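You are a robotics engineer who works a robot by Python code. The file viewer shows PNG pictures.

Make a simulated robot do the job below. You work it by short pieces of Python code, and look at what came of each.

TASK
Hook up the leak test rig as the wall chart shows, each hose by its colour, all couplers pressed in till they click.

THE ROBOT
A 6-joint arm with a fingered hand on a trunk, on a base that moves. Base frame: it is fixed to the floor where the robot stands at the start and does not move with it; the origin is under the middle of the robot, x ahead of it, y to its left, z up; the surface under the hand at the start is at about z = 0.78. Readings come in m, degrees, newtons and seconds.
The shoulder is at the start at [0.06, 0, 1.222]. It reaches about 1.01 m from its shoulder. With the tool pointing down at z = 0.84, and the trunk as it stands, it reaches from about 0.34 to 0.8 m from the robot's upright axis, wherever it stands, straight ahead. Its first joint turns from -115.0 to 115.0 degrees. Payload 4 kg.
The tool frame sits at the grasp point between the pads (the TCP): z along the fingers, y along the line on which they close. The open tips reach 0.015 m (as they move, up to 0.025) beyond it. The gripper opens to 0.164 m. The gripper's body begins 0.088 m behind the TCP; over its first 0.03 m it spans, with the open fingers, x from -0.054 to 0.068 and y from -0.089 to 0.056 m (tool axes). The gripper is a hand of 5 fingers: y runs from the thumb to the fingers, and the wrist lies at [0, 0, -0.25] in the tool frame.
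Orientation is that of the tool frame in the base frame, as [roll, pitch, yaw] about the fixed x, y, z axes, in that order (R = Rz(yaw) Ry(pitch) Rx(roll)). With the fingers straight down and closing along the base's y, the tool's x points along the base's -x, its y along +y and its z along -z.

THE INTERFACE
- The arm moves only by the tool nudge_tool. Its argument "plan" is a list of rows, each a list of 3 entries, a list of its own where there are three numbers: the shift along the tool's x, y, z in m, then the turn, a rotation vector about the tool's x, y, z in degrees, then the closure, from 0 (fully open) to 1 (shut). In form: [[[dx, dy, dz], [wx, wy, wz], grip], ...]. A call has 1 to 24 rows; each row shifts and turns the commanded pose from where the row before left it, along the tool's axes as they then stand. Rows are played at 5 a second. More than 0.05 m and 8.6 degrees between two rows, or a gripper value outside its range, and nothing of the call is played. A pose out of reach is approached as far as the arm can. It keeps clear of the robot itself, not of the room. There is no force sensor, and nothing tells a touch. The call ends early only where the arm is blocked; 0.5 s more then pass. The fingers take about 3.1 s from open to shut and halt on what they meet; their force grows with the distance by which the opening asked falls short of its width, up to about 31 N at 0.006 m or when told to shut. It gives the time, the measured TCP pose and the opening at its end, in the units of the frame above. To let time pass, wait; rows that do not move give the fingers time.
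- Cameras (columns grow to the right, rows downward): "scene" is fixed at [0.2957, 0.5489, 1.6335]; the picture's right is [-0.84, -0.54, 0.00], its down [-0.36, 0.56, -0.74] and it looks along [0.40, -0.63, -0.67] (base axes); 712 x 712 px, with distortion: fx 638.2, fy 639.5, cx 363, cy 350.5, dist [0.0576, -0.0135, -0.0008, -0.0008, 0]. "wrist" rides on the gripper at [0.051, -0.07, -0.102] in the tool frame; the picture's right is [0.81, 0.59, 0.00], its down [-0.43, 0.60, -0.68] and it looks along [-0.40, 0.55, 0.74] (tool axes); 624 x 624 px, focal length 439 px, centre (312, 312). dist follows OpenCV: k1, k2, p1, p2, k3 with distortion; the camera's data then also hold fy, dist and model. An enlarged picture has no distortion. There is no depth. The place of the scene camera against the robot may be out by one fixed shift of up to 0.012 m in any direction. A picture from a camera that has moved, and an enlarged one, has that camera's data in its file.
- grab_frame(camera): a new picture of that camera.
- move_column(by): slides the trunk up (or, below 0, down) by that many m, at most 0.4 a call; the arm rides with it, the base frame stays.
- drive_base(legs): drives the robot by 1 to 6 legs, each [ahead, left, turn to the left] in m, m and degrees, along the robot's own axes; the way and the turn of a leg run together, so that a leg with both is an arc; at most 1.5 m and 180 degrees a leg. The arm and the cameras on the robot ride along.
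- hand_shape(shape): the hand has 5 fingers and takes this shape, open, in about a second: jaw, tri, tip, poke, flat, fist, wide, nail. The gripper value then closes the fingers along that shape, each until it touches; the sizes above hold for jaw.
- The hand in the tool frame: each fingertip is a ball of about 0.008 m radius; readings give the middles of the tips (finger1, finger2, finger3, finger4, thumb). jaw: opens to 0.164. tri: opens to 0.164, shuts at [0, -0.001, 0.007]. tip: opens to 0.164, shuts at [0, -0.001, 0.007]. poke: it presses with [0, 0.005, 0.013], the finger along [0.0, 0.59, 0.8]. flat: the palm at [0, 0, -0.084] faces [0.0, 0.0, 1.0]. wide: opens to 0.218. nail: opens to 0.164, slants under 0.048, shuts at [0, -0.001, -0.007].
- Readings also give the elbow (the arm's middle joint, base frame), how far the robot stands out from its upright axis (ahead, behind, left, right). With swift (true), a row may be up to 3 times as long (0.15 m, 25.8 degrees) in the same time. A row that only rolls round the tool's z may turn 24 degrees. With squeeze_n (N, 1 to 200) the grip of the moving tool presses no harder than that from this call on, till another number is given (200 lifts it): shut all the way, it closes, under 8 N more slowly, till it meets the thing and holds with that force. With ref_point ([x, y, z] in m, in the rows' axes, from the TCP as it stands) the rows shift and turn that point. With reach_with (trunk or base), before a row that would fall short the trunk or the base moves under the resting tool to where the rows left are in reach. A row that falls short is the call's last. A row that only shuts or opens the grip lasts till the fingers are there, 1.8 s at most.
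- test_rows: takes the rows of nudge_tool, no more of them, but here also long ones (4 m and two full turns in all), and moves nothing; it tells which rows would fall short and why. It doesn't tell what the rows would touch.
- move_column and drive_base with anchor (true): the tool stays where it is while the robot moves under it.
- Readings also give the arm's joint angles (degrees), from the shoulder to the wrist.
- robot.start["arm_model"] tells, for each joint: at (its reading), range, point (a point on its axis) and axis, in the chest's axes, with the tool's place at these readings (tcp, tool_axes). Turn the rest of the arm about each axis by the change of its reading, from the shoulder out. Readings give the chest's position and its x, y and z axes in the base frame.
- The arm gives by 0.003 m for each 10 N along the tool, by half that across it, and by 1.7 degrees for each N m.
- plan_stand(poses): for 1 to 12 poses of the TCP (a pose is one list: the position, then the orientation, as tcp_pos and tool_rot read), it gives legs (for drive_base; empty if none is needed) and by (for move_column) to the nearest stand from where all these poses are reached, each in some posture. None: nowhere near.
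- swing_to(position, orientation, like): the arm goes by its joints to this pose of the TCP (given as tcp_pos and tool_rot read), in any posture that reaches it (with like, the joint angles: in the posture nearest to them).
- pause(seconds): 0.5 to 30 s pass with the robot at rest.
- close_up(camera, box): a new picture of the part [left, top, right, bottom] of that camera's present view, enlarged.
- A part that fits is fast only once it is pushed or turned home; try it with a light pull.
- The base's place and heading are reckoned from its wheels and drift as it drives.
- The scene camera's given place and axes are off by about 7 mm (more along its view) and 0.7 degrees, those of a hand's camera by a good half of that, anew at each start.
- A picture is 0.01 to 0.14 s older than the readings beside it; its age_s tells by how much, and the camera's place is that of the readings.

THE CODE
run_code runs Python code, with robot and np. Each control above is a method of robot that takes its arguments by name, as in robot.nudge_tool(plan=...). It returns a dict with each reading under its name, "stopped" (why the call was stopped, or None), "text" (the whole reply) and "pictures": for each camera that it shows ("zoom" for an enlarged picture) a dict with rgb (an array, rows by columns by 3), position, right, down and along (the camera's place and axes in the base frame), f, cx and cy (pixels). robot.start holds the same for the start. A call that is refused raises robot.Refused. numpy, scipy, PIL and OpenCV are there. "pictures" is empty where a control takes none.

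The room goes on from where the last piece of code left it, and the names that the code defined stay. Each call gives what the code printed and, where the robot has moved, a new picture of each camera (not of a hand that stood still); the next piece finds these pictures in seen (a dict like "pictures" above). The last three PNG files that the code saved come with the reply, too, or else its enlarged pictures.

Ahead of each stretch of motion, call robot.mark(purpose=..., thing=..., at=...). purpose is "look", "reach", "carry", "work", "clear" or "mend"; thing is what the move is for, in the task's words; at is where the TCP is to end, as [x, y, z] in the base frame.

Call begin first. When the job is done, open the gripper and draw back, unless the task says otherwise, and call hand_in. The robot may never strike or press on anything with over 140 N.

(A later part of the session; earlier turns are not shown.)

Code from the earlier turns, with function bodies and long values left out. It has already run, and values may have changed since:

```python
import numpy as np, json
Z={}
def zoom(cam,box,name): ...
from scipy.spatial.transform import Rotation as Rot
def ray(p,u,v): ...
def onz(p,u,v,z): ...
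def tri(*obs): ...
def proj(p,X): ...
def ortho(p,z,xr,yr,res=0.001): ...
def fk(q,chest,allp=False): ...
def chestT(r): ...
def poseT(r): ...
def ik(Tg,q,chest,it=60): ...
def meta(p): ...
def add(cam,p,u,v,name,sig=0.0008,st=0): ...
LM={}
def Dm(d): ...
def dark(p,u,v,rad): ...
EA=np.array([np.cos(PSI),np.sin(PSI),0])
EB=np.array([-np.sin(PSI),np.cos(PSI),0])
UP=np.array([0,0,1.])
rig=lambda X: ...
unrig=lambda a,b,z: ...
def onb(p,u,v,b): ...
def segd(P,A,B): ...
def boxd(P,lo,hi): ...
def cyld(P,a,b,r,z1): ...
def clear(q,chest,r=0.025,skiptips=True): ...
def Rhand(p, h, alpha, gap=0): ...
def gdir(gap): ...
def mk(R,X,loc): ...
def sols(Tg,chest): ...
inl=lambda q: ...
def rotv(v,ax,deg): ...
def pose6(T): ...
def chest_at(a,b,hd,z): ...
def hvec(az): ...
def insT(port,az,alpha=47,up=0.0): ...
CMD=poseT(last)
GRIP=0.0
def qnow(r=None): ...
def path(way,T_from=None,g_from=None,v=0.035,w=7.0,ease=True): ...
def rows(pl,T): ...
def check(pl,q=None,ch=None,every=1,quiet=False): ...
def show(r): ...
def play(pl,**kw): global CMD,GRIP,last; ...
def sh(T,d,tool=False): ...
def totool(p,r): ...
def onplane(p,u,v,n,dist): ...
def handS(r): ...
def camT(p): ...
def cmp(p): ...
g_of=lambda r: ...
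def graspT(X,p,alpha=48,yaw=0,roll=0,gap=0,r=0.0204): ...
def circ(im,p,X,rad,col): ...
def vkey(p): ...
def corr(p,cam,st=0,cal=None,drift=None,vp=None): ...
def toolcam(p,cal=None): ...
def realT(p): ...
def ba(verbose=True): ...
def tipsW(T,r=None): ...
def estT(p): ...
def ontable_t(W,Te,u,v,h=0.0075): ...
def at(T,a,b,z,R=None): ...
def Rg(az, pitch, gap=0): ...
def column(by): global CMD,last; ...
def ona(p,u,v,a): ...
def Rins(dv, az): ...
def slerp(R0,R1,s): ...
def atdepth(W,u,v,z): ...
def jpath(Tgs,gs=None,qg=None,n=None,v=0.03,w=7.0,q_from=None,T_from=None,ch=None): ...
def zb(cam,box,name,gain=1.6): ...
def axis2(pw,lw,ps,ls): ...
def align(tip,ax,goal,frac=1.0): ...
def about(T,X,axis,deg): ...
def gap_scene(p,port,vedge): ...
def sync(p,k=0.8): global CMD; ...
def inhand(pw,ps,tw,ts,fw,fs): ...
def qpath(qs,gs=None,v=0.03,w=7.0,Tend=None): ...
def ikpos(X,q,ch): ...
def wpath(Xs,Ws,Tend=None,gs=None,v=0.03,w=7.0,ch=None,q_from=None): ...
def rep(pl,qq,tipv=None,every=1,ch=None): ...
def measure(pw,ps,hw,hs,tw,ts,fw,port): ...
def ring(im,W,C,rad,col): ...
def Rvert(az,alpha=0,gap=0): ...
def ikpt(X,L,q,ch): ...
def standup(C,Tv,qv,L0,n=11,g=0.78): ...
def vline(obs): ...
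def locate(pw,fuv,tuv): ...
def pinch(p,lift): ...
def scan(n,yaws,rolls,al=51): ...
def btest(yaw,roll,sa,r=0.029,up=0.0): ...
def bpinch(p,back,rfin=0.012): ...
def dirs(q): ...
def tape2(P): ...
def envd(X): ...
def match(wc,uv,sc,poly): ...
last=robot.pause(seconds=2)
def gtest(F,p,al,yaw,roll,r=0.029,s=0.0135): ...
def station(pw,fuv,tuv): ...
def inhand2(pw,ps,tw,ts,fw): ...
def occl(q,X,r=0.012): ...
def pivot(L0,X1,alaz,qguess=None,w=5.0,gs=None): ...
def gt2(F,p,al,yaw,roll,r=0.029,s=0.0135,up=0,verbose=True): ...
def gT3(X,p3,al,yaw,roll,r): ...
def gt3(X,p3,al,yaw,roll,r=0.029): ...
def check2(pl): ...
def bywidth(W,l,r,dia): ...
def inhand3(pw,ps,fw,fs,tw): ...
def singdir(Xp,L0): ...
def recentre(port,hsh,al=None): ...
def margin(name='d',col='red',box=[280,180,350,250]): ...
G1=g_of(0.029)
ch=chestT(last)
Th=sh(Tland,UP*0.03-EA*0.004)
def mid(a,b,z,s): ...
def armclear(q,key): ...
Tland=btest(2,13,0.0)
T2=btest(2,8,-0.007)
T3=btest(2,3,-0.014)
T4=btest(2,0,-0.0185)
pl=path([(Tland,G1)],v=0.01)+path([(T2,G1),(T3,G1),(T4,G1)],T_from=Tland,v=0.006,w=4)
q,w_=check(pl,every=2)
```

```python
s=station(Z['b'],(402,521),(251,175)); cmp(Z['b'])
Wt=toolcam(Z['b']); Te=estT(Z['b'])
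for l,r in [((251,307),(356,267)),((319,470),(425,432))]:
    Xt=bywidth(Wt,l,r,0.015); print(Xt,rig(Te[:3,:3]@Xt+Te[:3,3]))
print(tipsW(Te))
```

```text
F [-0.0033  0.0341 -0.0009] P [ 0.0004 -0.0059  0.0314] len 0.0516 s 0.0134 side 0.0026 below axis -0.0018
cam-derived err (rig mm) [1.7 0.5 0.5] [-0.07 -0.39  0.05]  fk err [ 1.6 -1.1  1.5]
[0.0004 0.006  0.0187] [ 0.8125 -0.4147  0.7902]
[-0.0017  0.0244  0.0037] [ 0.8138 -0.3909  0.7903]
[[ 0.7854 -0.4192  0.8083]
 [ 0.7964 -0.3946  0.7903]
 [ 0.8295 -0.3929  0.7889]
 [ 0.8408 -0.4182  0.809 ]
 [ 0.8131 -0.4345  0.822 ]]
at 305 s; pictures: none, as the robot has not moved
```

```python
p=CMD[:3,2].copy(); p[2]=0; p/=np.linalg.norm(p)
T0_=sh(CMD,-UP*0.0008); g=g_of(0.012); back=0.0
play([(sh(T0_,-UP*0.0006-p*back),GRIP),(sh(T0_,-UP*0.0018-p*(back+0.001)),g_of(0.0245)),(sh(T0_,-UP*0.0034-p*(back+0.0025)),g_of(0.0205)),(sh(T0_,-UP*0.0036-p*(back+0.003)),g_of(0.0165)),(sh(T0_,-UP*0.001-p*(back+0.003)),g)],squeeze_n=8)
robot.mark(purpose='carry',thing='blue hose coupler to FILL',at=np.round(LM['FILL']+UP*0.04,3).tolist())
pl=path([(sh(CMD,UP*0.022-EA*0.004),g)],v=0.008); play(pl)
Z['b']=zb('wrist',[240,170,420,350],'b',2.0)
Z['a']=zb('scene',[260,310,360,410],'a')
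```

```text
t 311.8 stopped None tcp [0.8928, -0.1636, 0.8049] err(rig mm) [ 1.8 -0.9 -1.2] rot err [-0.   -0.07 -0.09] gap 0.0345 
 q [-9.0, 90.9, 0.0, 35.4, -47.7, 57.2, -70.5] chest [0.0928, -0.1249, 1.254] 
 tips [[13.9, -5.4, 2.3], [13.8, 11.1, 3.0], [-13.8, 11.6, 2.8], [-14.1, -4.8, 1.2], [0.1, -18.0, 2.7]]
t 313.0 stopped None tcp [0.8884, -0.1646, 0.8283] err(rig mm) [ 1.3 -0.6  0.2] rot err [ 0.1  -0.29 -0.04] gap 0.0331 
 q [-8.9, 85.3, 0.0, 43.0, -48.8, 55.8, -68.7] chest [0.0927, -0.125, 1.254] 
 tips [[13.9, -5.4, 2.3], [13.8, 11.1, 3.0], [-13.8, 11.6, 2.8], [-14.1, -4.8, 1.2], [0.1, -18.0, 2.7]]
at 314 s; pictures: scene, wrist, b.png, a.png
```

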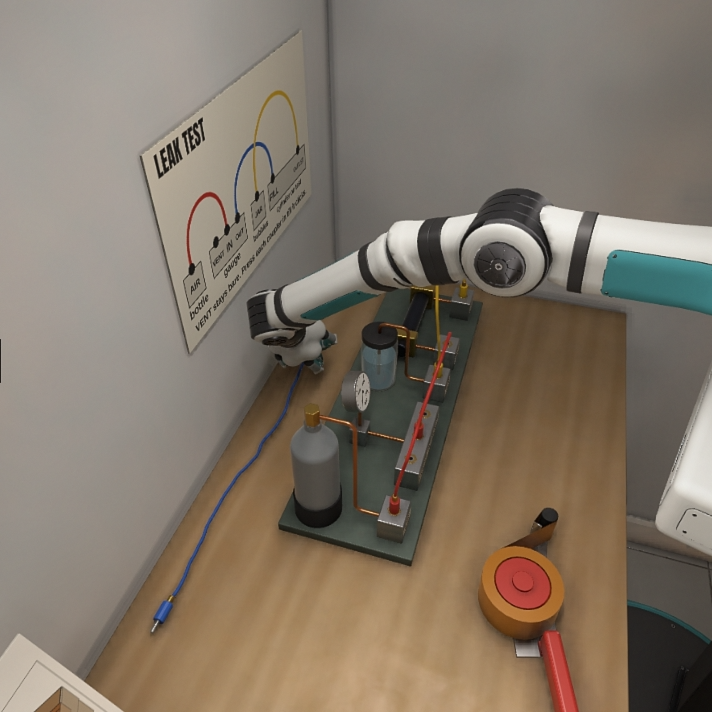

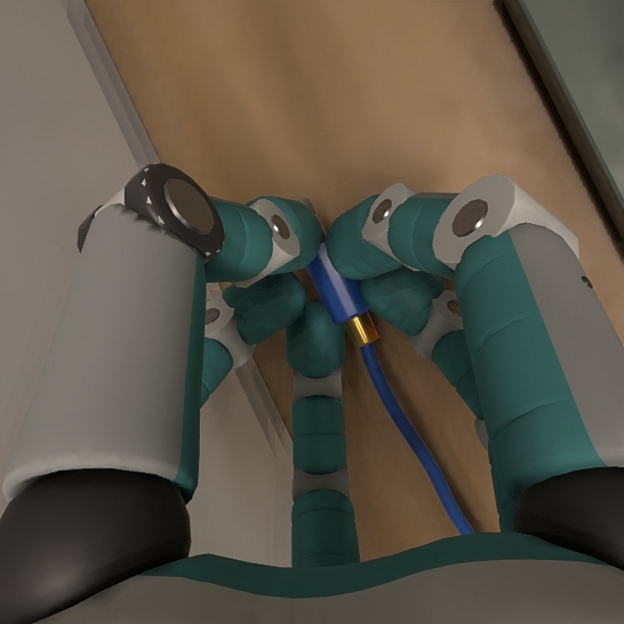

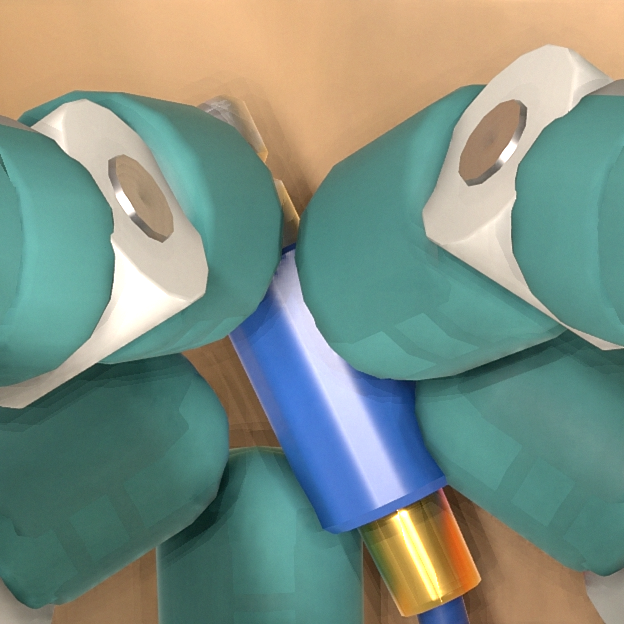

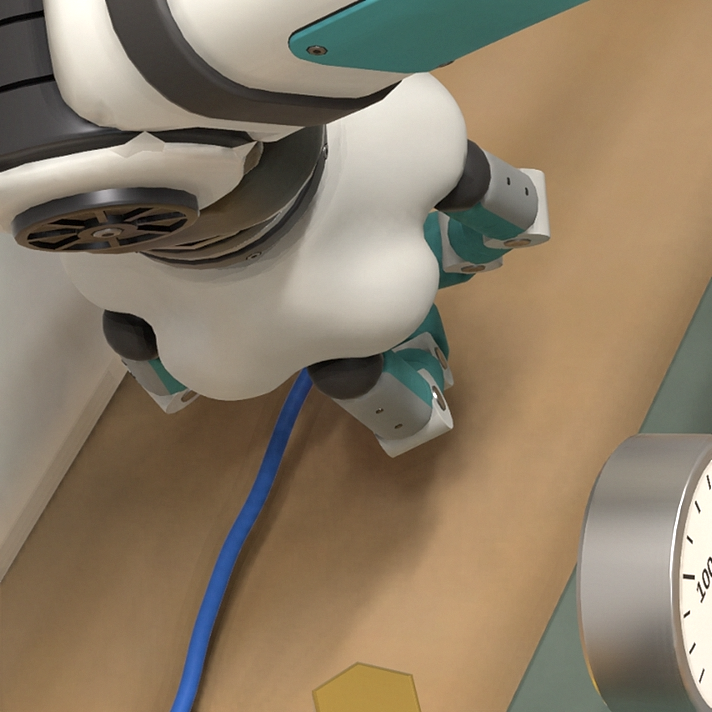

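```python
play([(sh(CMD,UP*d),GRIP) for d in (0.002,0.005,0.008,0.011,0.013)],squeeze_n=12)
Z['b']=zb('wrist',[240,170,420,350],'b',2.0)
```

```text
t 317.2 stopped None tcp [0.8896, -0.1647, 0.8401] err(rig mm) [ 2.4 -1.1 -1. ] rot err [ 0.2  -0.31  0.1 ] gap 0.0285 
 q [-8.9, 83.2, 0.0, 45.3, -48.8, 55.7, -68.6] chest [0.0927, -0.125, 1.254] 
 tips [[10.5, -3.9, -0.1], [12.6, 10.0, 3.1], [-12.7, 10.6, 3.0], [-8.5, -2.8, 0.0], [0.2, -12.8, 1.8]]
at 317 s; pictures: scene, wrist, b.png
```

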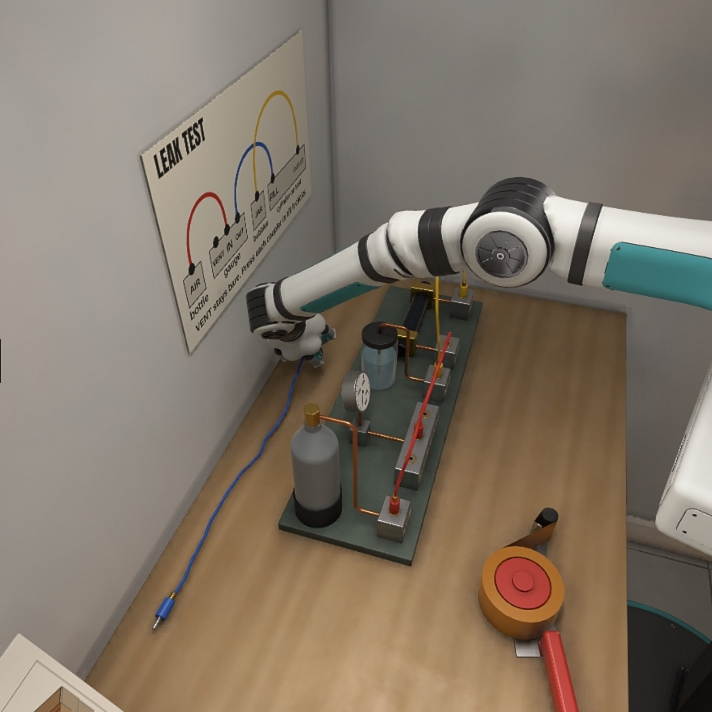

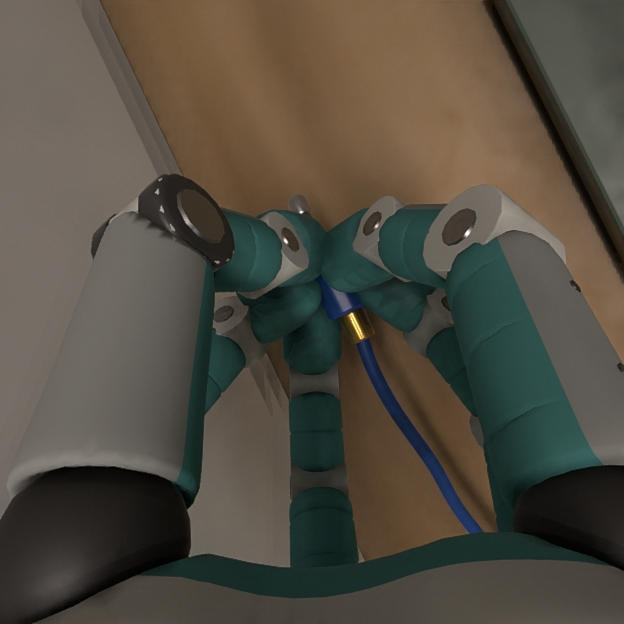

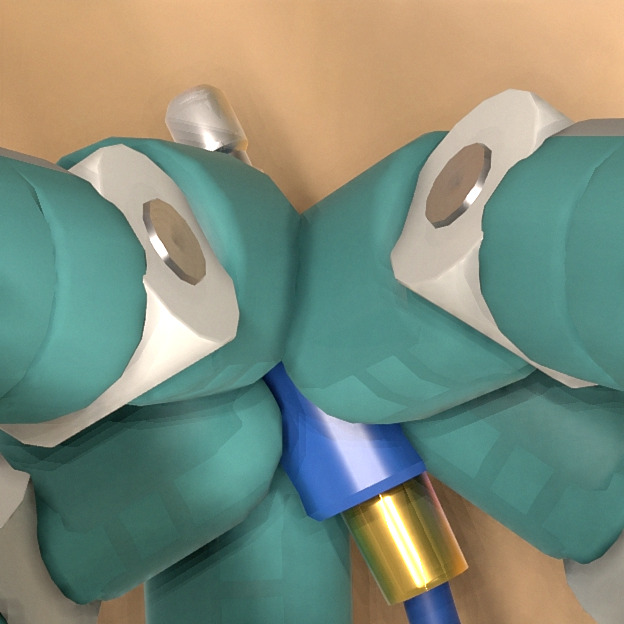

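```python
ch=chestT(last)
wayL=[(at(CMD,0.80,-0.39,0.97,Rg(8,40)),GRIP),(at(CMD,0.792,-0.372,1.13,Rg(18,22)),GRIP),(at(CMD,0.782,-0.362,1.28,Rg(26,6)),GRIP),(at(CMD,0.768,-0.355,1.40,Rg(28,0)),GRIP),(at(CMD,0.752,-0.352,1.475,Rg(28,-2)),GRIP)]
plL=path(wayL,v=0.02,w=4); print(len(plL)); qL,w_=check(plL,every=4)
wayC=[(at(CMD,0.67,-0.352,1.497,Rg(27,-2)),GRIP),(at(CMD,0.578,-0.354,1.475,Rg(24,0)),GRIP),(at(CMD,0.508,-0.375,1.435,Rg(20,1)),GRIP)]
plC=path(wayC,T_from=plL[-1][0],v=0.02,w=4); qC,w_=check(plC,q=qL,every=4)
DR=-EA*0.048+EB*0.21
ch2=sh(ch,DR); T0=sh(plC[-1][0],DR); print(rig(T0[:3,3]))
Ph=np.array([0.0,-0.0183,0.0272]); al=50.5; dh=np.array([0,-np.sin(np.radians(al)),np.cos(np.radians(al))])
q=qC
for X,R in [((0.46,-0.175,1.36),Rg(19,1)),((0.465,-0.25,1.31),Rg(14,4)),((0.47,-0.34,1.21),Rg(6,14)),((0.475,-0.43,1.10),Rg(-5,35)),((0.48,-0.48,1.03),Rg(-18,60)),((0.49,-0.495,0.99),Rg(-35,85)),((0.515,-0.49,0.96),Rg(-55,112)),((0.54,-0.482,0.925),Rg(-70,133))]:
    q,e=ik(at(CMD,*X,R),q,ch2,200); print(X,np.round(q).astype(int),round(e,4),inl(q),clear(q,ch2,0.012),np.round(rig(R@(-dh)),2))
for az in (-28,-18,-10):
    T=mk(Rins(dh,az),LM['FILL']-UP*0.008,Ph); print(az,[(np.round(q).astype(int).tolist(),bool(inl(q))) for q in sols(T,ch2)])
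    T=mk(Rvert(az,5),LM['FILL']+UP*0.02,np.array([0,0,0.0065])); print(' up',[(np.round(q).astype(int).tolist(),bool(inl(q))) for q in sols(T,ch2)])
```

```text
33
0 [ 0.806 -0.403  0.851] [ -9  82  47 -50  56 -68]   (0.015, 'wall', 'f')
4 [ 0.802 -0.394  0.93 ] [-12  70  62 -59  56 -62]   (0.016, 'wall', 'f')
8 [ 0.798 -0.385  1.01 ] [-14  60  72 -69  58 -58]   (0.023, 'wall', 'f')
12 [ 0.794 -0.376  1.089] [-16  51  81 -79  61 -54]   (0.031, 'wall', 'f')
16 [ 0.79  -0.369  1.168] [-18  43  89 -88  65 -51]   (0.041, 'wall', 'f')
20 [ 0.785 -0.364  1.248] [-18  36  94 -97  67 -50]   (0.051, 'wall', 'f')
24 [ 0.777 -0.359  1.328] [ -19   28   97 -101   68  -53]   (0.062, 'wall', 'f')
28 [ 0.767 -0.355  1.407] [ -19   22   97 -103   68  -59]   (0.074, 'wall', 'f')
32 [ 0.752 -0.352  1.475] [ -19   16   96 -102   68  -65]   (0.089, 'wall', 'f')
0 [ 0.743 -0.352  1.479] [ -20   15   97 -102   68  -65]   (0.098, 'wall', 'f')
4 [ 0.67  -0.352  1.497] [ -20    3  109 -101   70  -66]   (0.17, 'wall', 'f')
8 [ 0.596 -0.352  1.481] [-22  -7 121 -98  73 -65]   (0.241, 'wall', 'f')
12 [ 0.531 -0.366  1.451] [-21 -14 131 -97  75 -62]   (0.303, 'wall', 'f')
14 [ 0.508 -0.375  1.435] [-20 -16 135 -97  76 -60]   (0.313, 'red', 'palm')
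[ 0.46  -0.165  1.435]
(0.46, -0.175, 1.36) [ 184  188   21 -179   22  -91] 0.545 False (-0.025, 'table', 'fore') [-0.21  0.61 -0.76]
(0.465, -0.25, 1.31) [ 199  189   21 -179   34 -103] 0.4904 False (-0.019, 'table', 'fore') [-0.17  0.67 -0.73]
(0.47, -0.34, 1.21) [ 186  184   21 -176   34  -84] 0.5834 False (0.006, 'table', 'fore') [-0.08  0.8  -0.59]
(0.475, -0.43, 1.1) [ 142  189   21 -176   19  -25] 0.9159 False (-0.033, 'table', 'fore') [ 0.08  0.96 -0.27]
(0.48, -0.48, 1.03) [ 116  217   13 -139    5  -20] 0.8505 False (-0.05, 'table', 'fore') [0.3  0.94 0.17]
(0.49, -0.495, 0.99) [ 121  247   14 -824    6  677] 0.7732 False (0.228, 'tape', 'fore') [0.47 0.68 0.57]
(0.515, -0.49, 0.96) [ 154  273   15 -727   15  592] 0.8985 False (0.079, 'wall', 'fore') [0.39 0.27 0.88]
(0.54, -0.482, 0.925) [ 172  285   15 -725   19  597] 0.845 False (0.118, 'wall', 'fore') [0.12 0.04 0.99]
-28 []
 up []
-18 []
 up []
-10 []
 up []
at 317 s; pictures: none, as the robot has not moved
```

```python
am=robot.start['arm_model']; Tend_=T0.copy()
T0=np.eye(4); T0[:3,:3]=Rot.from_matrix(np.array(am['tool_axes']).T).as_matrix(); T0[:3,3]=am['tcp']
Tf=fk(qnow(),chestT(last)); print(rig(Tf[:3,3]-poseT(last)[:3,3])*1000,np.degrees(Rot.from_matrix(Tf[:3,:3].T@poseT(last)[:3,:3]).as_rotvec()))
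q=qC.copy()
for X,R in [((0.46,-0.175,1.36),Rg(19,1)),((0.465,-0.25,1.31),Rg(14,4)),((0.47,-0.34,1.21),Rg(6,14)),((0.475,-0.43,1.10),Rg(-5,35)),((0.48,-0.48,1.03),Rg(-18,60)),((0.49,-0.495,0.99),Rg(-35,85)),((0.515,-0.49,0.96),Rg(-55,112)),((0.54,-0.482,0.925),Rg(-66,133))]:
    q,e=ik(at(CMD,*X,R),q,ch2,200); print(X,np.round(q).astype(int),round(e,4),inl(q),clear(q,ch2,0.012),np.round(rig(R@(-dh)),2))
for az in (-28,-18,-10):
    T=mk(Rins(dh,az),LM['FILL']-UP*0.008,Ph); print(az,[(np.round(q).astype(int).tolist(),bool(inl(q))) for q in sols(T,ch2)])
    T=mk(Rvert(az,5),LM['FILL']+UP*0.02,np.array([0,0,0.0065])); print(' up',[(np.round(q).astype(int).tolist(),bool(inl(q))) for q in sols(T,ch2)])
```

```text
[-2.5411 -0.9259  0.8417] [ 0.1618 -0.0143  0.0127]
(0.46, -0.175, 1.36) [ -19   -8  140 -101   77  -46] 0.0 True (0.229, 'red', 'f') [-0.21  0.61 -0.76]
(0.465, -0.25, 1.31) [  -7    2  137 -105   72  -40] 0.0 True (0.181, 'red', 'f') [-0.17  0.67 -0.73]
(0.47, -0.34, 1.21) [   5   18  127 -104   63  -35] 0.0 True (0.12, 'red', 'palm') [-0.08  0.8  -0.59]
(0.475, -0.43, 1.1) [ 16  32 108 -84  47 -51] 0.0 True (0.096, 'yellow', 'f') [ 0.08  0.96 -0.27]
(0.48, -0.48, 1.03) [ 26  45  85 -40  45 -86] 0.0 True (0.045, 'yellow', 'f') [0.3  0.94 0.17]
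(0.49, -0.495, 0.99) [  34   57   64   -6   58 -102] 0.0 True (0.038, 'yellow', 'f') [0.47 0.68 0.57]
(0.515, -0.49, 0.96) [  42   65   57   25   62 -105] 0.0 True (0.036, 'yellow', 'f') [0.39 0.27 0.88]
(0.54, -0.482, 0.925) [  46   70   60   52   59 -118] 0.0 True (0.054, 'yellow', 'f') [0.12 0.05 0.99]
-28 [([47, 84, 45, 57, 67, -123], True), ([47, 84, 45, -123, -67, 57], True)]
 up [([32, 76, 47, 6, 56, -80], True), ([32, 76, 47, -174, -56, 100], False)]
-18 [([47, 77, 59, 66, 57, -126], True), ([47, 77, 59, -114, -57, 54], True)]
 up [([32, 75, 49, 6, 55, -70], True), ([32, 75, 49, -174, -55, 110], False)]
-10 [([46, 73, 68, 74, 50, -129], True), ([46, 73, 68, -106, -50, 51], True)]
 up [([32, 74, 50, 5, 53, -61], True), ([32, 74, 50, -175, -53, 119], False)]
at 317 s; pictures: none, as the robot has not moved
```

```python
play(plL[:24])
print(last['finger_gap'])
if last['finger_gap']>0.02 and not last['stopped']: play(plL[24:])
Z['a']=zb('scene',[250,200,450,400],'a')
Z['b']=zb('wrist',[240,170,420,350],'b')
```

```text
t 324.7 stopped None tcp [0.8515, -0.1269, 1.3079] err(rig mm) [3.3 1.8 0.2] rot err [ 0.22  0.09 -0.01] gap 0.0285 
 q [-18.6, 30.5, 0.0, 96.2, -101.2, 68.4, -51.9] chest [0.0922, -0.1253, 1.2542] 
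 tips [[9.1, -3.8, -0.9], [12.6, 10.0, 3.1], [-12.7, 10.6, 3.0], [-8.5, -2.8, 0.0], [0.2, -12.8, 1.8]]
0.0285
t 327.5 stopped None tcp [0.8201, -0.1286, 1.4743] err(rig mm) [ 0.1  0.6 -0.7] rot err [ 0.2  -0.07 -0.1 ] gap 0.0285 
 q [-19.3, 16.0, 0.0, 96.2, -102.1, 68.2, -65.0] chest [0.0921, -0.1253, 1.2542] 
 tips [[9.1, -3.8, -0.9], [12.6, 10.0, 3.1], [-12.7, 10.6, 3.0], [-8.5, -2.8, 0.0], [0.2, -12.8, 1.8]]
at 329 s; pictures: scene, wrist, a.png, b.png
```

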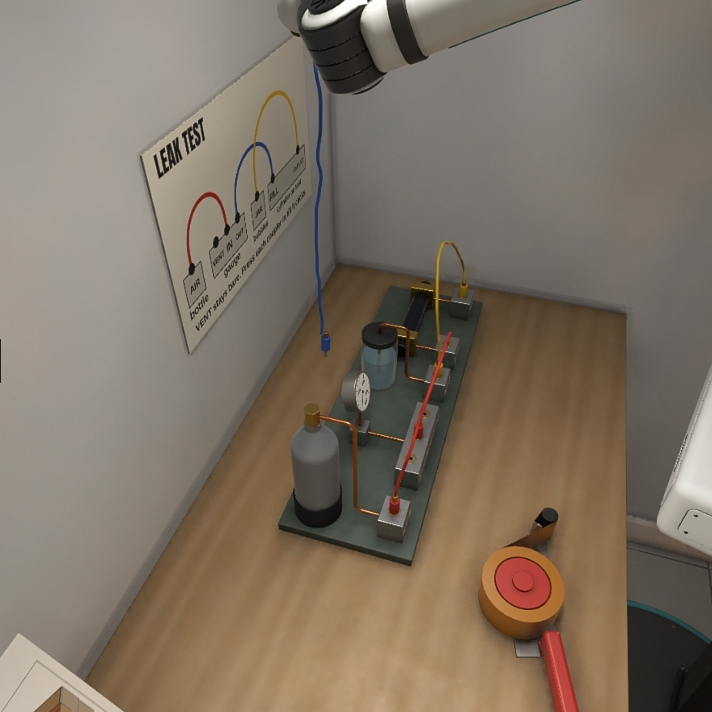

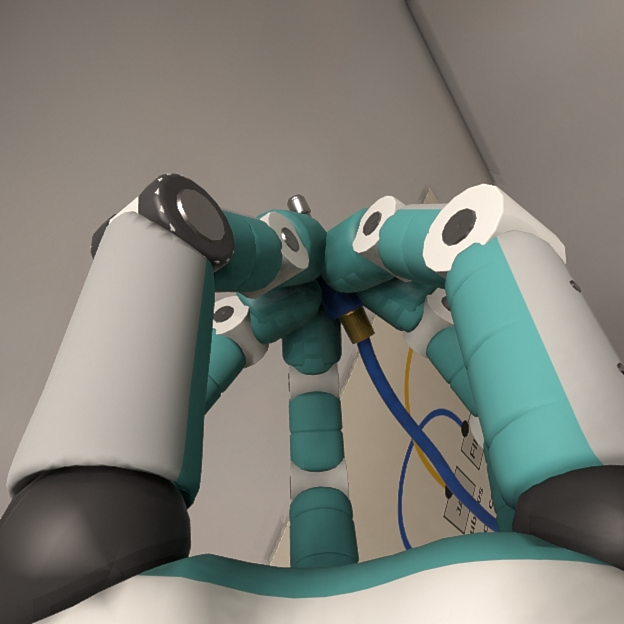

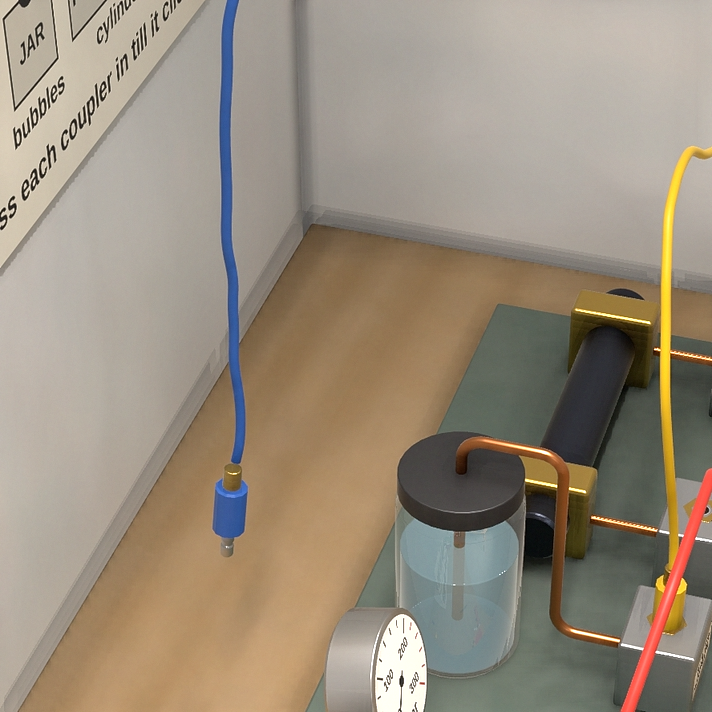

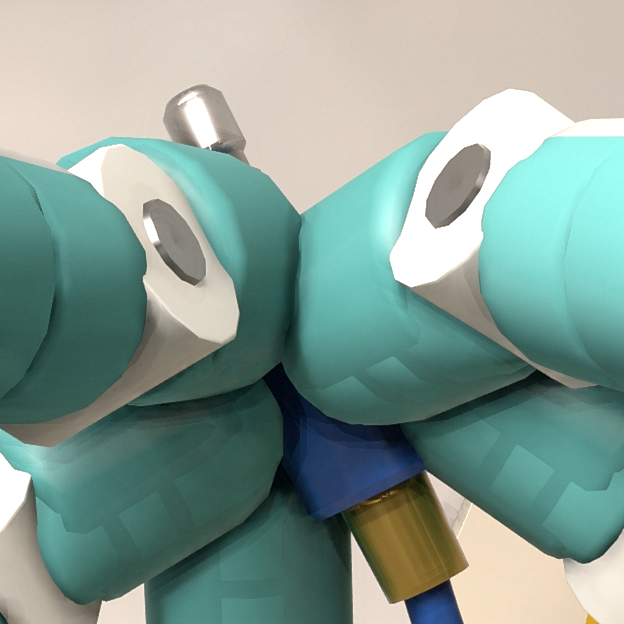

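```python
pl=path(wayC,v=0.02,w=4); play(pl)
Z['a']=zb('scene',[380,250,580,450],'a')
```

```text
t 335.3 stopped None tcp [0.5928, -0.2204, 1.434] err(rig mm) [ 0.2 -1.4 -1. ] rot err [ 0.4  -0.07  0.4 ] gap 0.0285 
 q [-19.8, -15.6, 0.0, 135.5, -97.6, 75.4, -59.0] chest [0.0908, -0.1248, 1.2543] 
 tips [[9.8, -3.5, 0.1], [12.6, 10.0, 3.1], [-12.7, 10.6, 3.0], [-8.5, -2.8, 0.0], [0.2, -12.8, 1.8]]
at 336 s; pictures: scene, wrist, a.png
```

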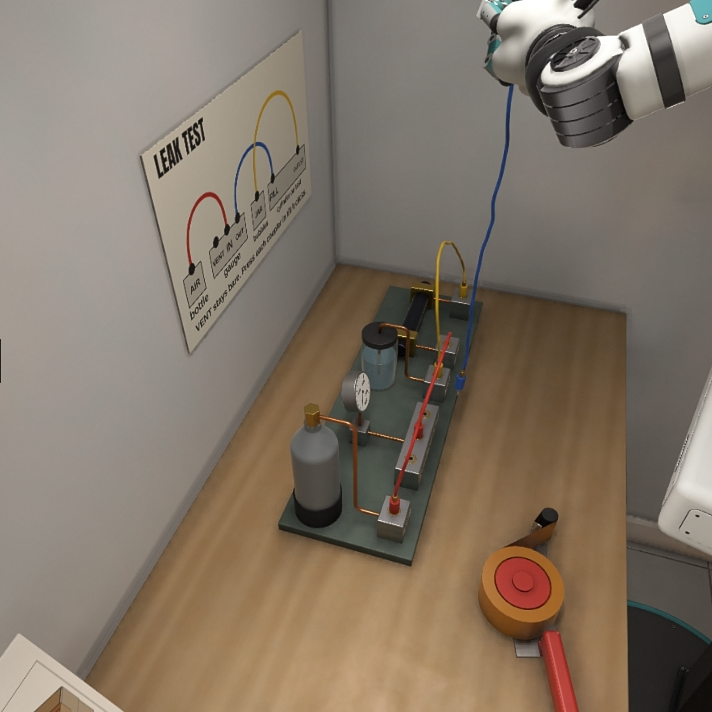

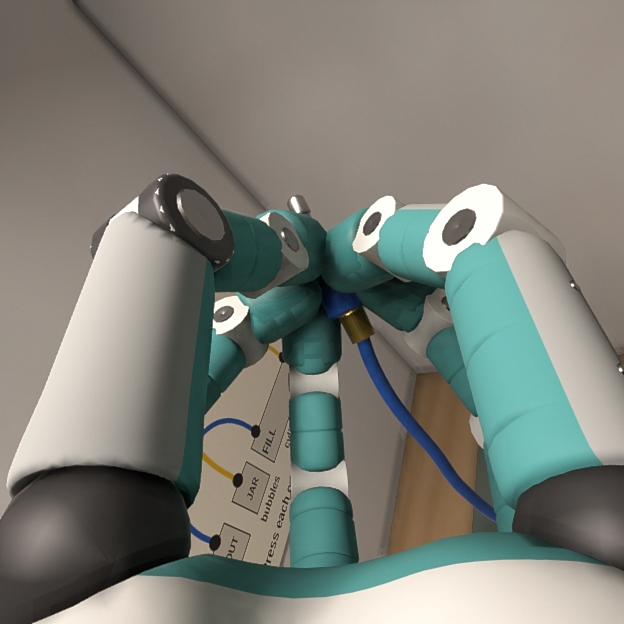

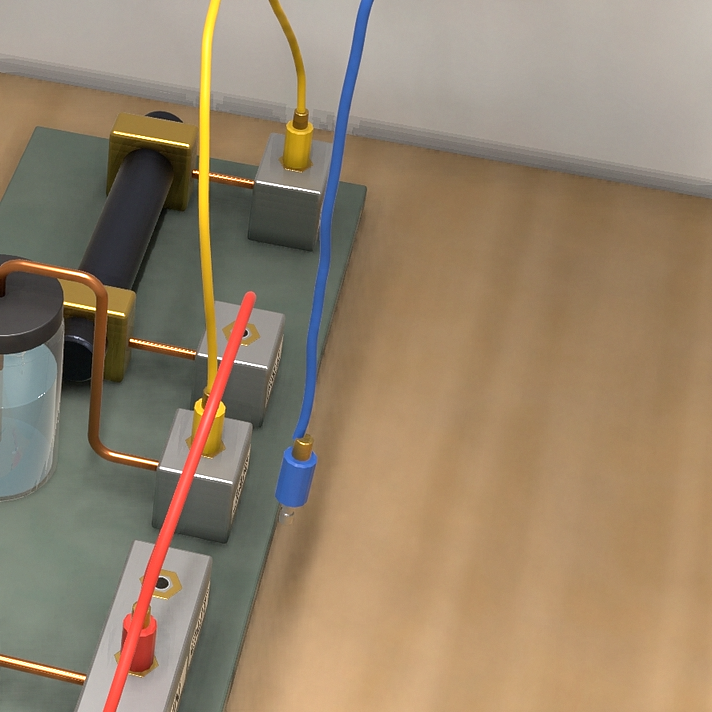

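```python
hd=np.radians(last['robot x, y, heading'][2]); Rh=np.array([[np.cos(hd),np.sin(hd)],[-np.sin(hd),np.cos(hd)]]); leg=Rh@DR[:2]
old=last; b0=np.array(old['robot x, y, heading'])
last=robot.drive_base(legs=[[float(leg[0]),float(leg[1]),0.0]])
b1=np.array(last['robot x, y, heading']); print(b0,b1,last['stopped'])
def baseT(b):
    T=np.eye(4); T[:3,:3]=Rot.from_euler('z',b[2],degrees=True).as_matrix(); T[:2,3]=b[:2]; return T
CMD=baseT(b1)@np.linalg.inv(baseT(b0))@CMD; show(last); ch=chestT(last); print(rig(CMD[:3,3]))
Z['a']=zb('scene',[380,350,580,550],'a')
```

```text
[ 0.0905 -0.1289  0.2   ] [-0.0139  0.0631  0.3   ] None
t 340.4 stopped None tcp [0.4886, -0.0312, 1.4349] err(rig mm) [-0.8 -5.  -0.1] rot err [ 0.3  -0.17  0.2 ] gap 0.0285 
 q [-19.8, -15.6, 0.0, 135.5, -97.6, 75.5, -59.0] chest [-0.0131, 0.062, 1.255] 
 tips [[9.8, -3.5, 0.1], [12.6, 10.0, 3.1], [-12.7, 10.6, 3.0], [-8.5, -2.8, 0.0], [0.2, -12.8, 1.8]]
[ 0.4615 -0.1608  1.435 ]
at 341 s; pictures: scene, wrist, a.png
```

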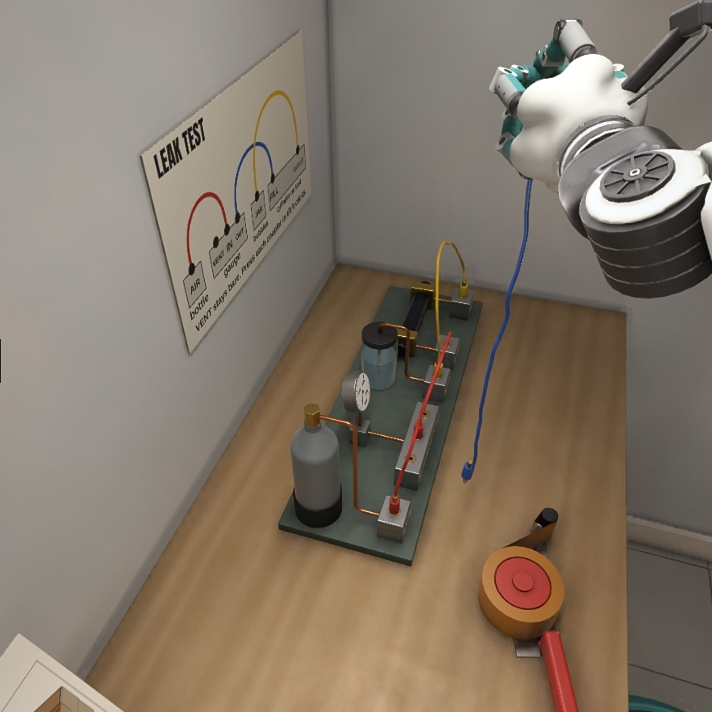

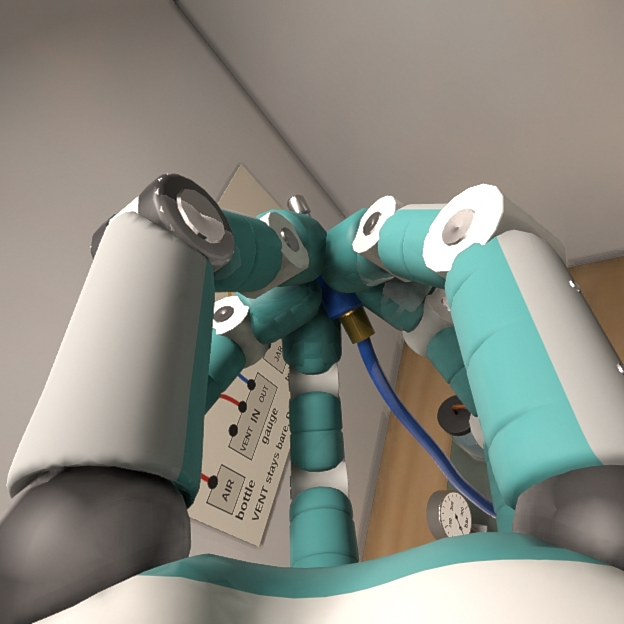

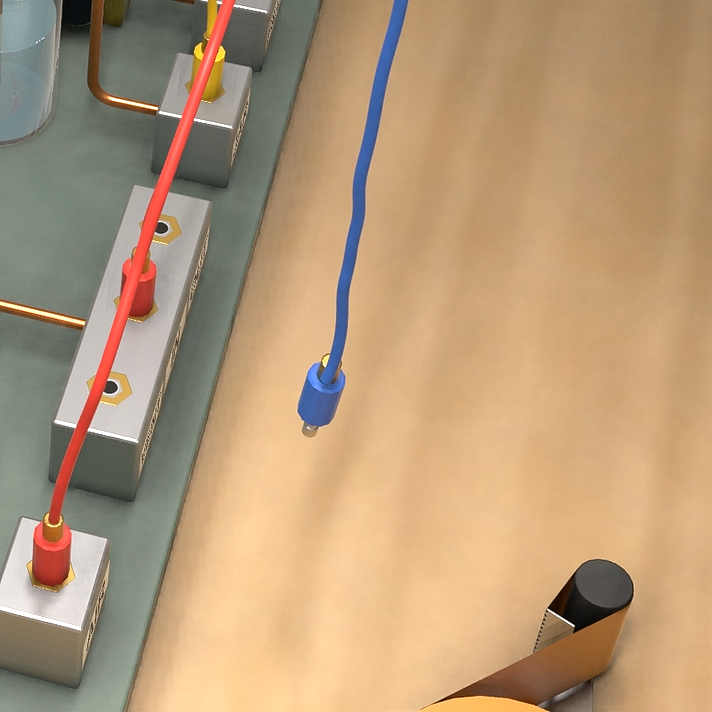

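```python
cmp(seen['wrist']); sync(seen['wrist'],1.0); print(rig(CMD[:3,3]))
za=corr(Z['a'],'scene')
for z in (0.85,0.87,0.89): print(np.round(rig(onz(za,309,432,z)),3))
way=[(at(CMD,0.456,-0.178,1.36,Rg(19,1)),GRIP),(at(CMD,0.456,-0.255,1.305,Rg(13,3)),GRIP),(at(CMD,0.458,-0.345,1.205,Rg(5,13)),GRIP),(at(CMD,0.462,-0.435,1.095,Rg(-4,35)),GRIP)]
plD=path(way,v=0.02,w=4); print(len(plD)); qD,w_=check(plD,every=3)
```

```text
cam-derived err (rig mm) [ 0.  -6.  -1.7] [ 0.22 -0.22  0.27]  fk err [-2.5 -6.2 -0.3]
[ 0.4608 -0.1664  1.434 ]
[ 0.467 -0.181  0.85 ]
[ 0.466 -0.165  0.87 ]
[ 0.466 -0.149  0.89 ]
24
0 [ 0.46  -0.167  1.423] [-20 -14 136 -98  76 -57]   (0.291, 'red', 'f')
3 [ 0.457 -0.176  1.366] [ -18   -8  140 -101   77  -47]   (0.235, 'red', 'f')
6 [ 0.455 -0.214  1.329] [ -12   -2  140 -103   75  -41]   (0.201, 'red', 'f')
9 [ 0.456 -0.266  1.295] [  -5    4  137 -106   72  -37]   (0.17, 'red', 'f')
12 [ 0.457 -0.305  1.253] [   1   11  133 -106   68  -34]   (0.144, 'red', 'f')
15 [ 0.458 -0.343  1.208] [   5   18  128 -105   65  -33]   (0.121, 'red', 'palm')
18 [ 0.459 -0.38   1.163] [  10   23  122 -100   57  -37]   (0.113, 'red', 'palm')
21 [ 0.461 -0.417  1.118] [ 15  29 114 -93  49 -44]   (0.111, 'red', 'link')
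23 [ 0.462 -0.435  1.095] [ 18  32 110 -87  45 -48]   (0.101, 'yellow', 'f')
at 341 s; pictures: none, as the robot has not moved
```

```python
way=[(at(CMD,0.456,-0.158,1.355,Rg(22,2)),GRIP),(at(CMD,0.455,-0.245,1.30,Rg(14,3)),GRIP),(at(CMD,0.456,-0.34,1.20,Rg(5,13)),GRIP),(at(CMD,0.46,-0.43,1.095,Rg(-4,35)),GRIP)]
plD=path(way,v=0.02,w=4); Q=[];q=qnow()
for T,g in plD: q,e=ik(T,q,ch); Q.append(q)
Q=np.array(Q); print(len(plD),Q.min(0).round(),Q.max(0).round())
assert all(inl(q) for q in Q)
play(plD)
Z['a']=zb('scene',[380,350,580,550],'a')
Z['b']=zb('wrist',[240,170,420,350],'b')
```

```text
24 [ -21.  -15.  111. -106.   46.  -57.] [ 17.  32. 142. -88.  77. -32.]
t 349.1 stopped None tcp [0.5614, -0.2848, 1.0938] err(rig mm) [ 0.2  0.4 -1.2] rot err [-0.1  -0.03  0.1 ] gap 0.0285 
 q [17.5, 31.3, 0.0, 111.3, -87.8, 45.6, -47.5] chest [-0.0112, 0.0608, 1.254] 
 tips [[9.8, -3.5, 0.1], [13.1, 8.8, 3.8], [-13.7, 9.9, 2.7], [-8.5, -2.8, 0.0], [0.2, -12.8, 1.8]]
at 350 s; pictures: scene, wrist, a.png, b.png
```

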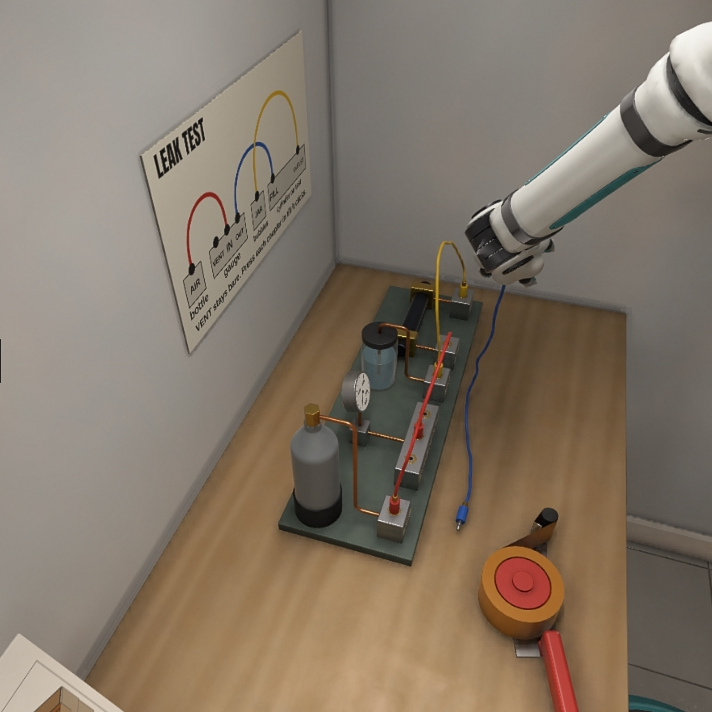

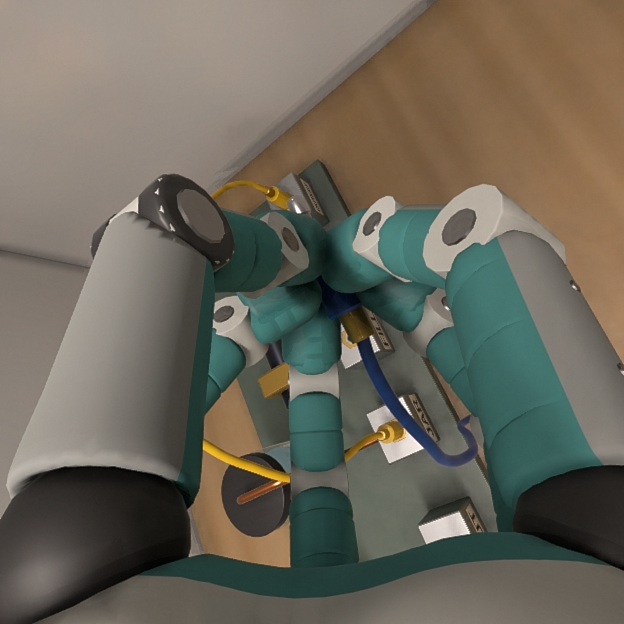

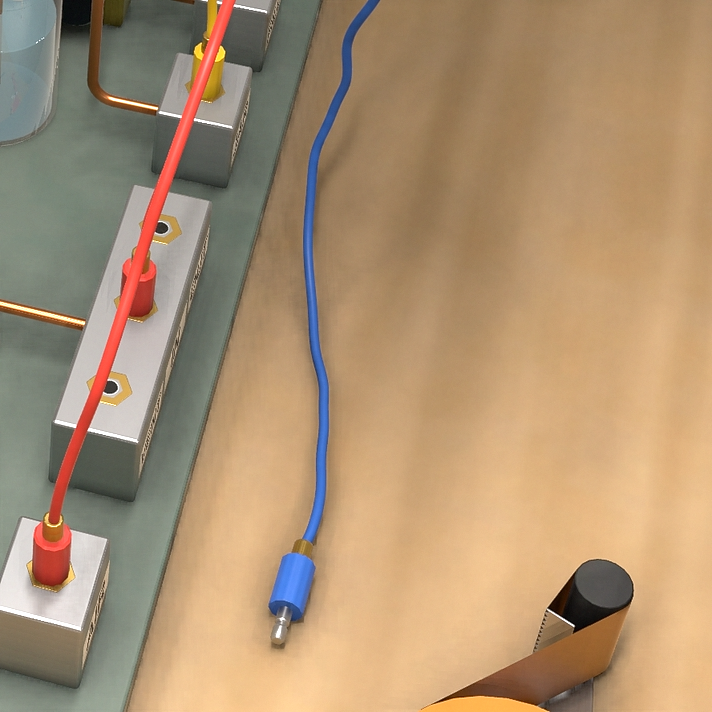

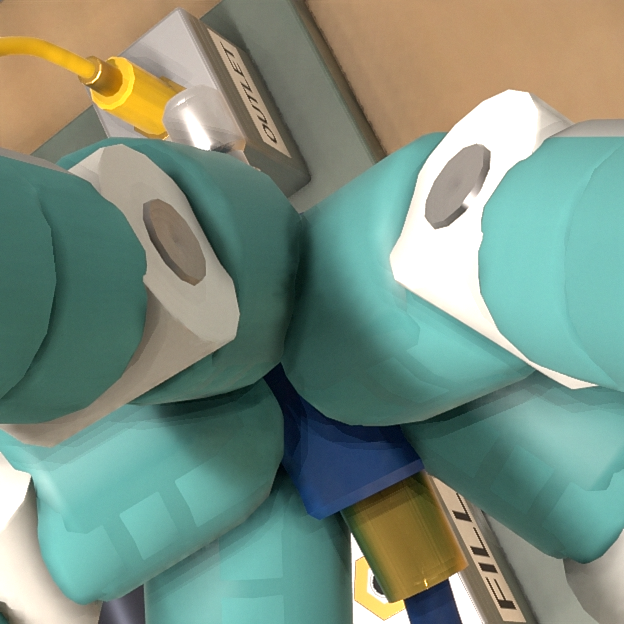

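```python
ch=chestT(last)
Tpre=mk(Rins(dh,-22),LM['FILL']+UP*0.026,Ph)
way=[(at(CMD,0.468,-0.472,1.035,Rg(-15,58)),GRIP),(at(CMD,0.483,-0.492,0.992,Rg(-32,85)),GRIP),(at(CMD,0.51,-0.489,0.962,Rg(-52,112)),GRIP),(at(CMD,0.538,-0.482,0.928,Rg(-64,133)),GRIP),(Tpre,GRIP)]
pl=path(way,v=0.02,w=5); print(len(pl)); q,w_=check(pl,every=3); print(w_)
Q=[];q=qnow()
for T,g in pl: q,e=ik(T,q,ch); Q.append(q)
if all(inl(q) for q in Q) and w_[0]>0.015:
    play(pl)
    Z['b']=zb('wrist',[230,100,370,240],'b',1.3)
    Z['c']=zb('wrist',[240,170,420,350],'c')
    Z['a']=zb('scene',[420,305,480,365],'a',1.3)
```

```text
26
0 [ 0.461 -0.435  1.088] [ 18  32 110 -84  44 -51]   (0.099, 'yellow', 'f')
3 [ 0.465 -0.462  1.051] [ 23  38  98 -60  40 -71]   (0.071, 'yellow', 'f')
6 [ 0.471 -0.478  1.024] [ 27  44  86 -36  43 -90]   (0.054, 'yellow', 'f')
9 [ 0.477 -0.488  1.004] [  32   50   75  -17   50 -101]   (0.047, 'yellow', 'f')
12 [ 0.486 -0.493  0.988] [  35   56   65   -1   57 -106]   (0.043, 'yellow', 'f')
15 [ 0.497 -0.492  0.975] [  39   60   61   12   61 -107]   (0.039, 'yellow', 'f')
18 [ 0.511 -0.489  0.961] [  42   64   57   25   63 -108]   (0.039, 'yellow', 'f')
21 [ 0.528 -0.485  0.943] [  45   67   59   41   61 -114]   (0.045, 'yellow', 'f')
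24 [ 0.544 -0.48   0.91 ] [  47   73   59   59   61 -122]   (0.058, 'yellow', 'f')
25 [ 0.547 -0.479  0.9  ] [  47   75   59   62   61 -124]   (0.057, 'yellow', 'f')
(0.038, 'yellow', 'f')
t 359.0 stopped None tcp [0.6594, -0.3072, 0.8996] err(rig mm) [ 1.3  0.9 -0.8] rot err [ 0.   -0.09 -0.06] gap 0.0285 
 q [46.9, 74.3, 0.0, 59.6, 62.1, 60.5, -124.7] chest [-0.0114, 0.0597, 1.2534] 
 tips [[9.1, -3.8, -0.1], [13.1, 8.8, 3.8], [-13.7, 9.9, 2.7], [-8.5, -2.8, 0.0], [0.2, -12.8, 1.8]]
at 361 s; pictures: scene, wrist, b.png, c.png, a.png
```

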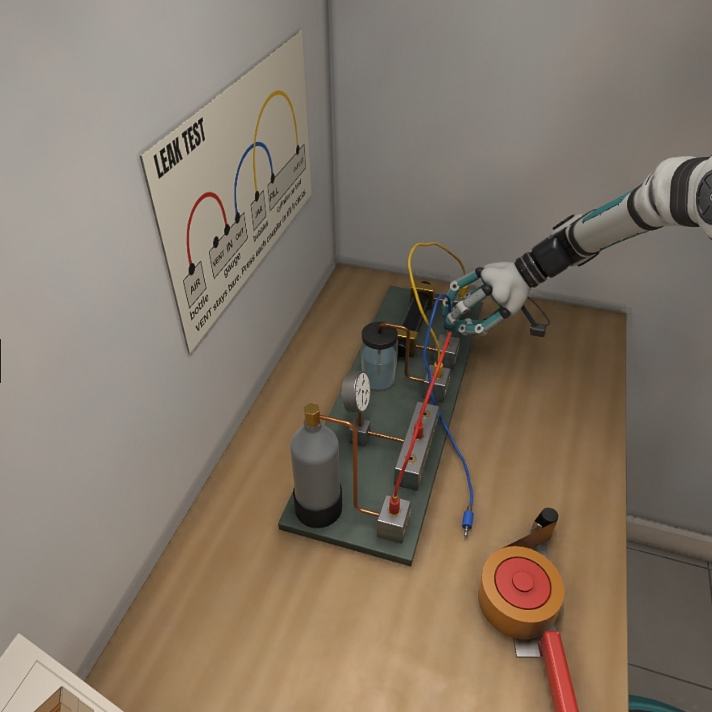

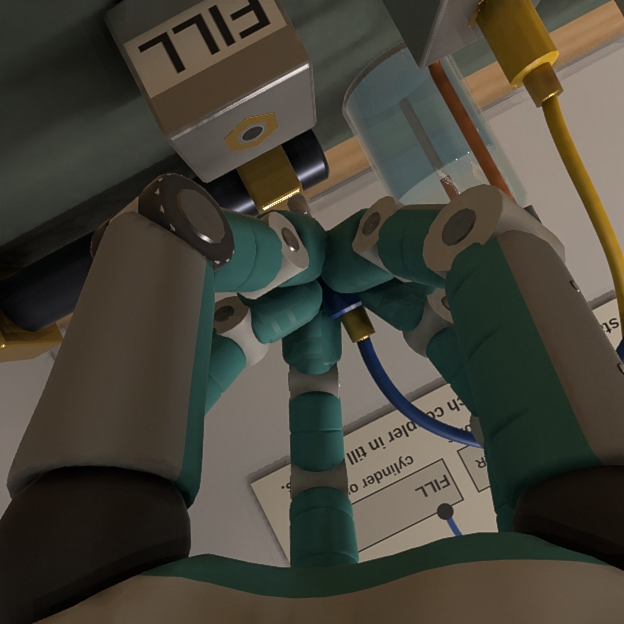

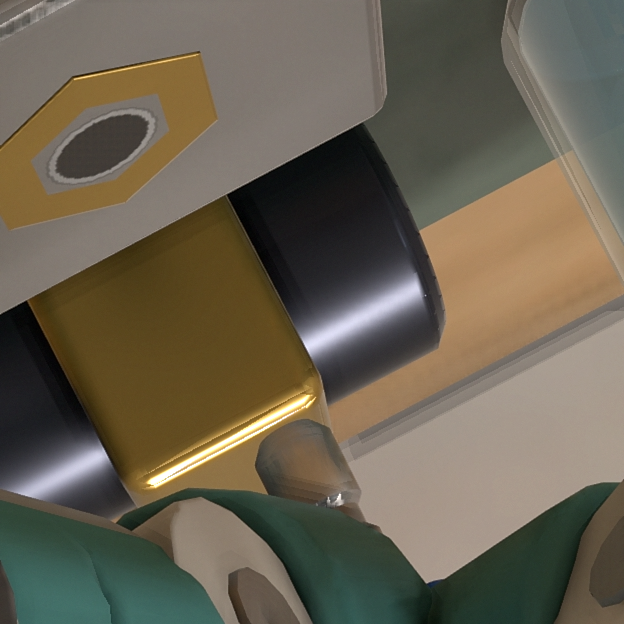

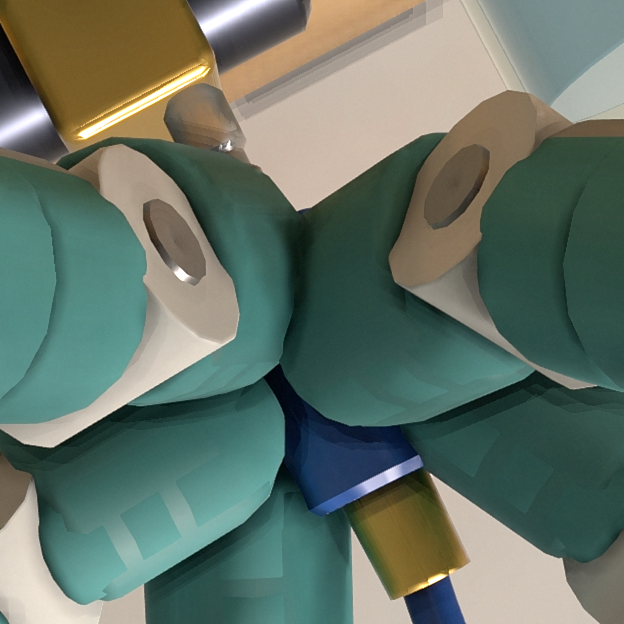

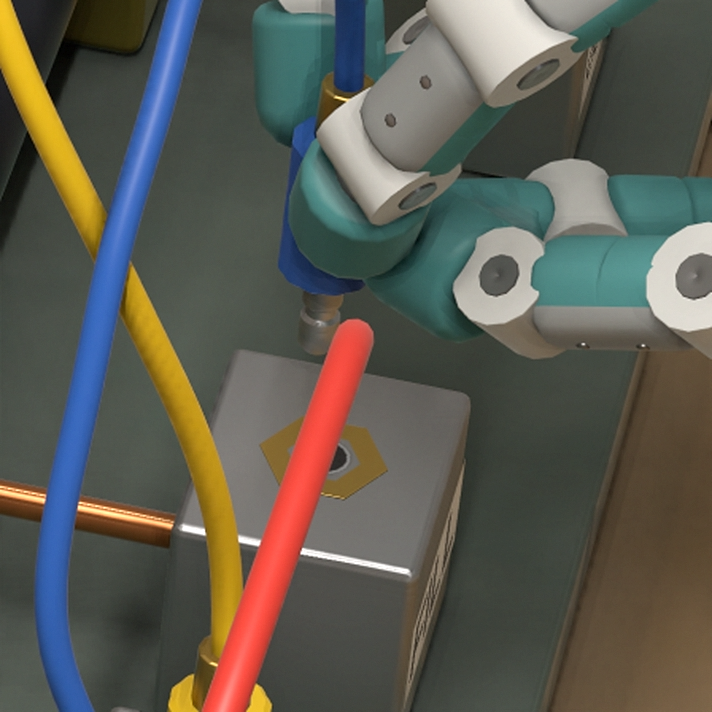

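```python
hole,tip,tt=measure(Z['b'],Z['a'],(103,147),(324,456.5),(288,436),(318,344),None,'FILL')
fe,e=tri((corr(Z['c'],'wrist'),430,572),(corr(Z['a'],'scene'),348,86)); ax=(tip-fe)/np.linalg.norm(tip-fe); print(rig(ax),e,np.linalg.norm(tip-fe))
```

```text
hole [ 0.5555 -0.4763  0.8432] [0.0006, 0.0006] LM [ 0.5554 -0.4757  0.843 ] tip [ 0.5582 -0.4737  0.8683] [0.0007, 0.0007] diff mm [ 2.712   2.5458 25.1528]
tip in tool [ 0.     -0.0178  0.0294]
[ 0.0012  0.0076 -1.    ] [0.0007, 0.0007] 0.05167566158293186
at 361 s; pictures: none, as the robot has not moved
```

```python
robot.mark(purpose='work',thing='blue coupler into FILL',at=np.round(LM['FILL']+UP*0.022,3).tolist())
T1=align(tip,ax,hole+UP*0.003,frac=0.7)
play(path([(T1,GRIP)],v=0.008))
Z['b']=zb('wrist',[260,160,340,240],'b',1.5)
Z['a']=zb('scene',[432,325,462,355],'a',1.5)
```

```text
t 362.0 stopped None tcp [0.657, -0.3104, 0.8771] err(rig mm) [ 0.8  0.8 -1.2] rot err [-0.16  0.14  0.23] gap 0.0285 
 q [47.2, 77.6, 0.0, 56.6, 62.1, 60.5, -125.1] chest [-0.0114, 0.0596, 1.2533] 
 tips [[9.1, -3.8, -0.1], [13.1, 8.8, 3.8], [-13.7, 9.9, 2.7], [-8.5, -2.8, 0.0], [0.2, -12.8, 1.8]]
at 363 s; pictures: scene, wrist, b.png, a.png
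```

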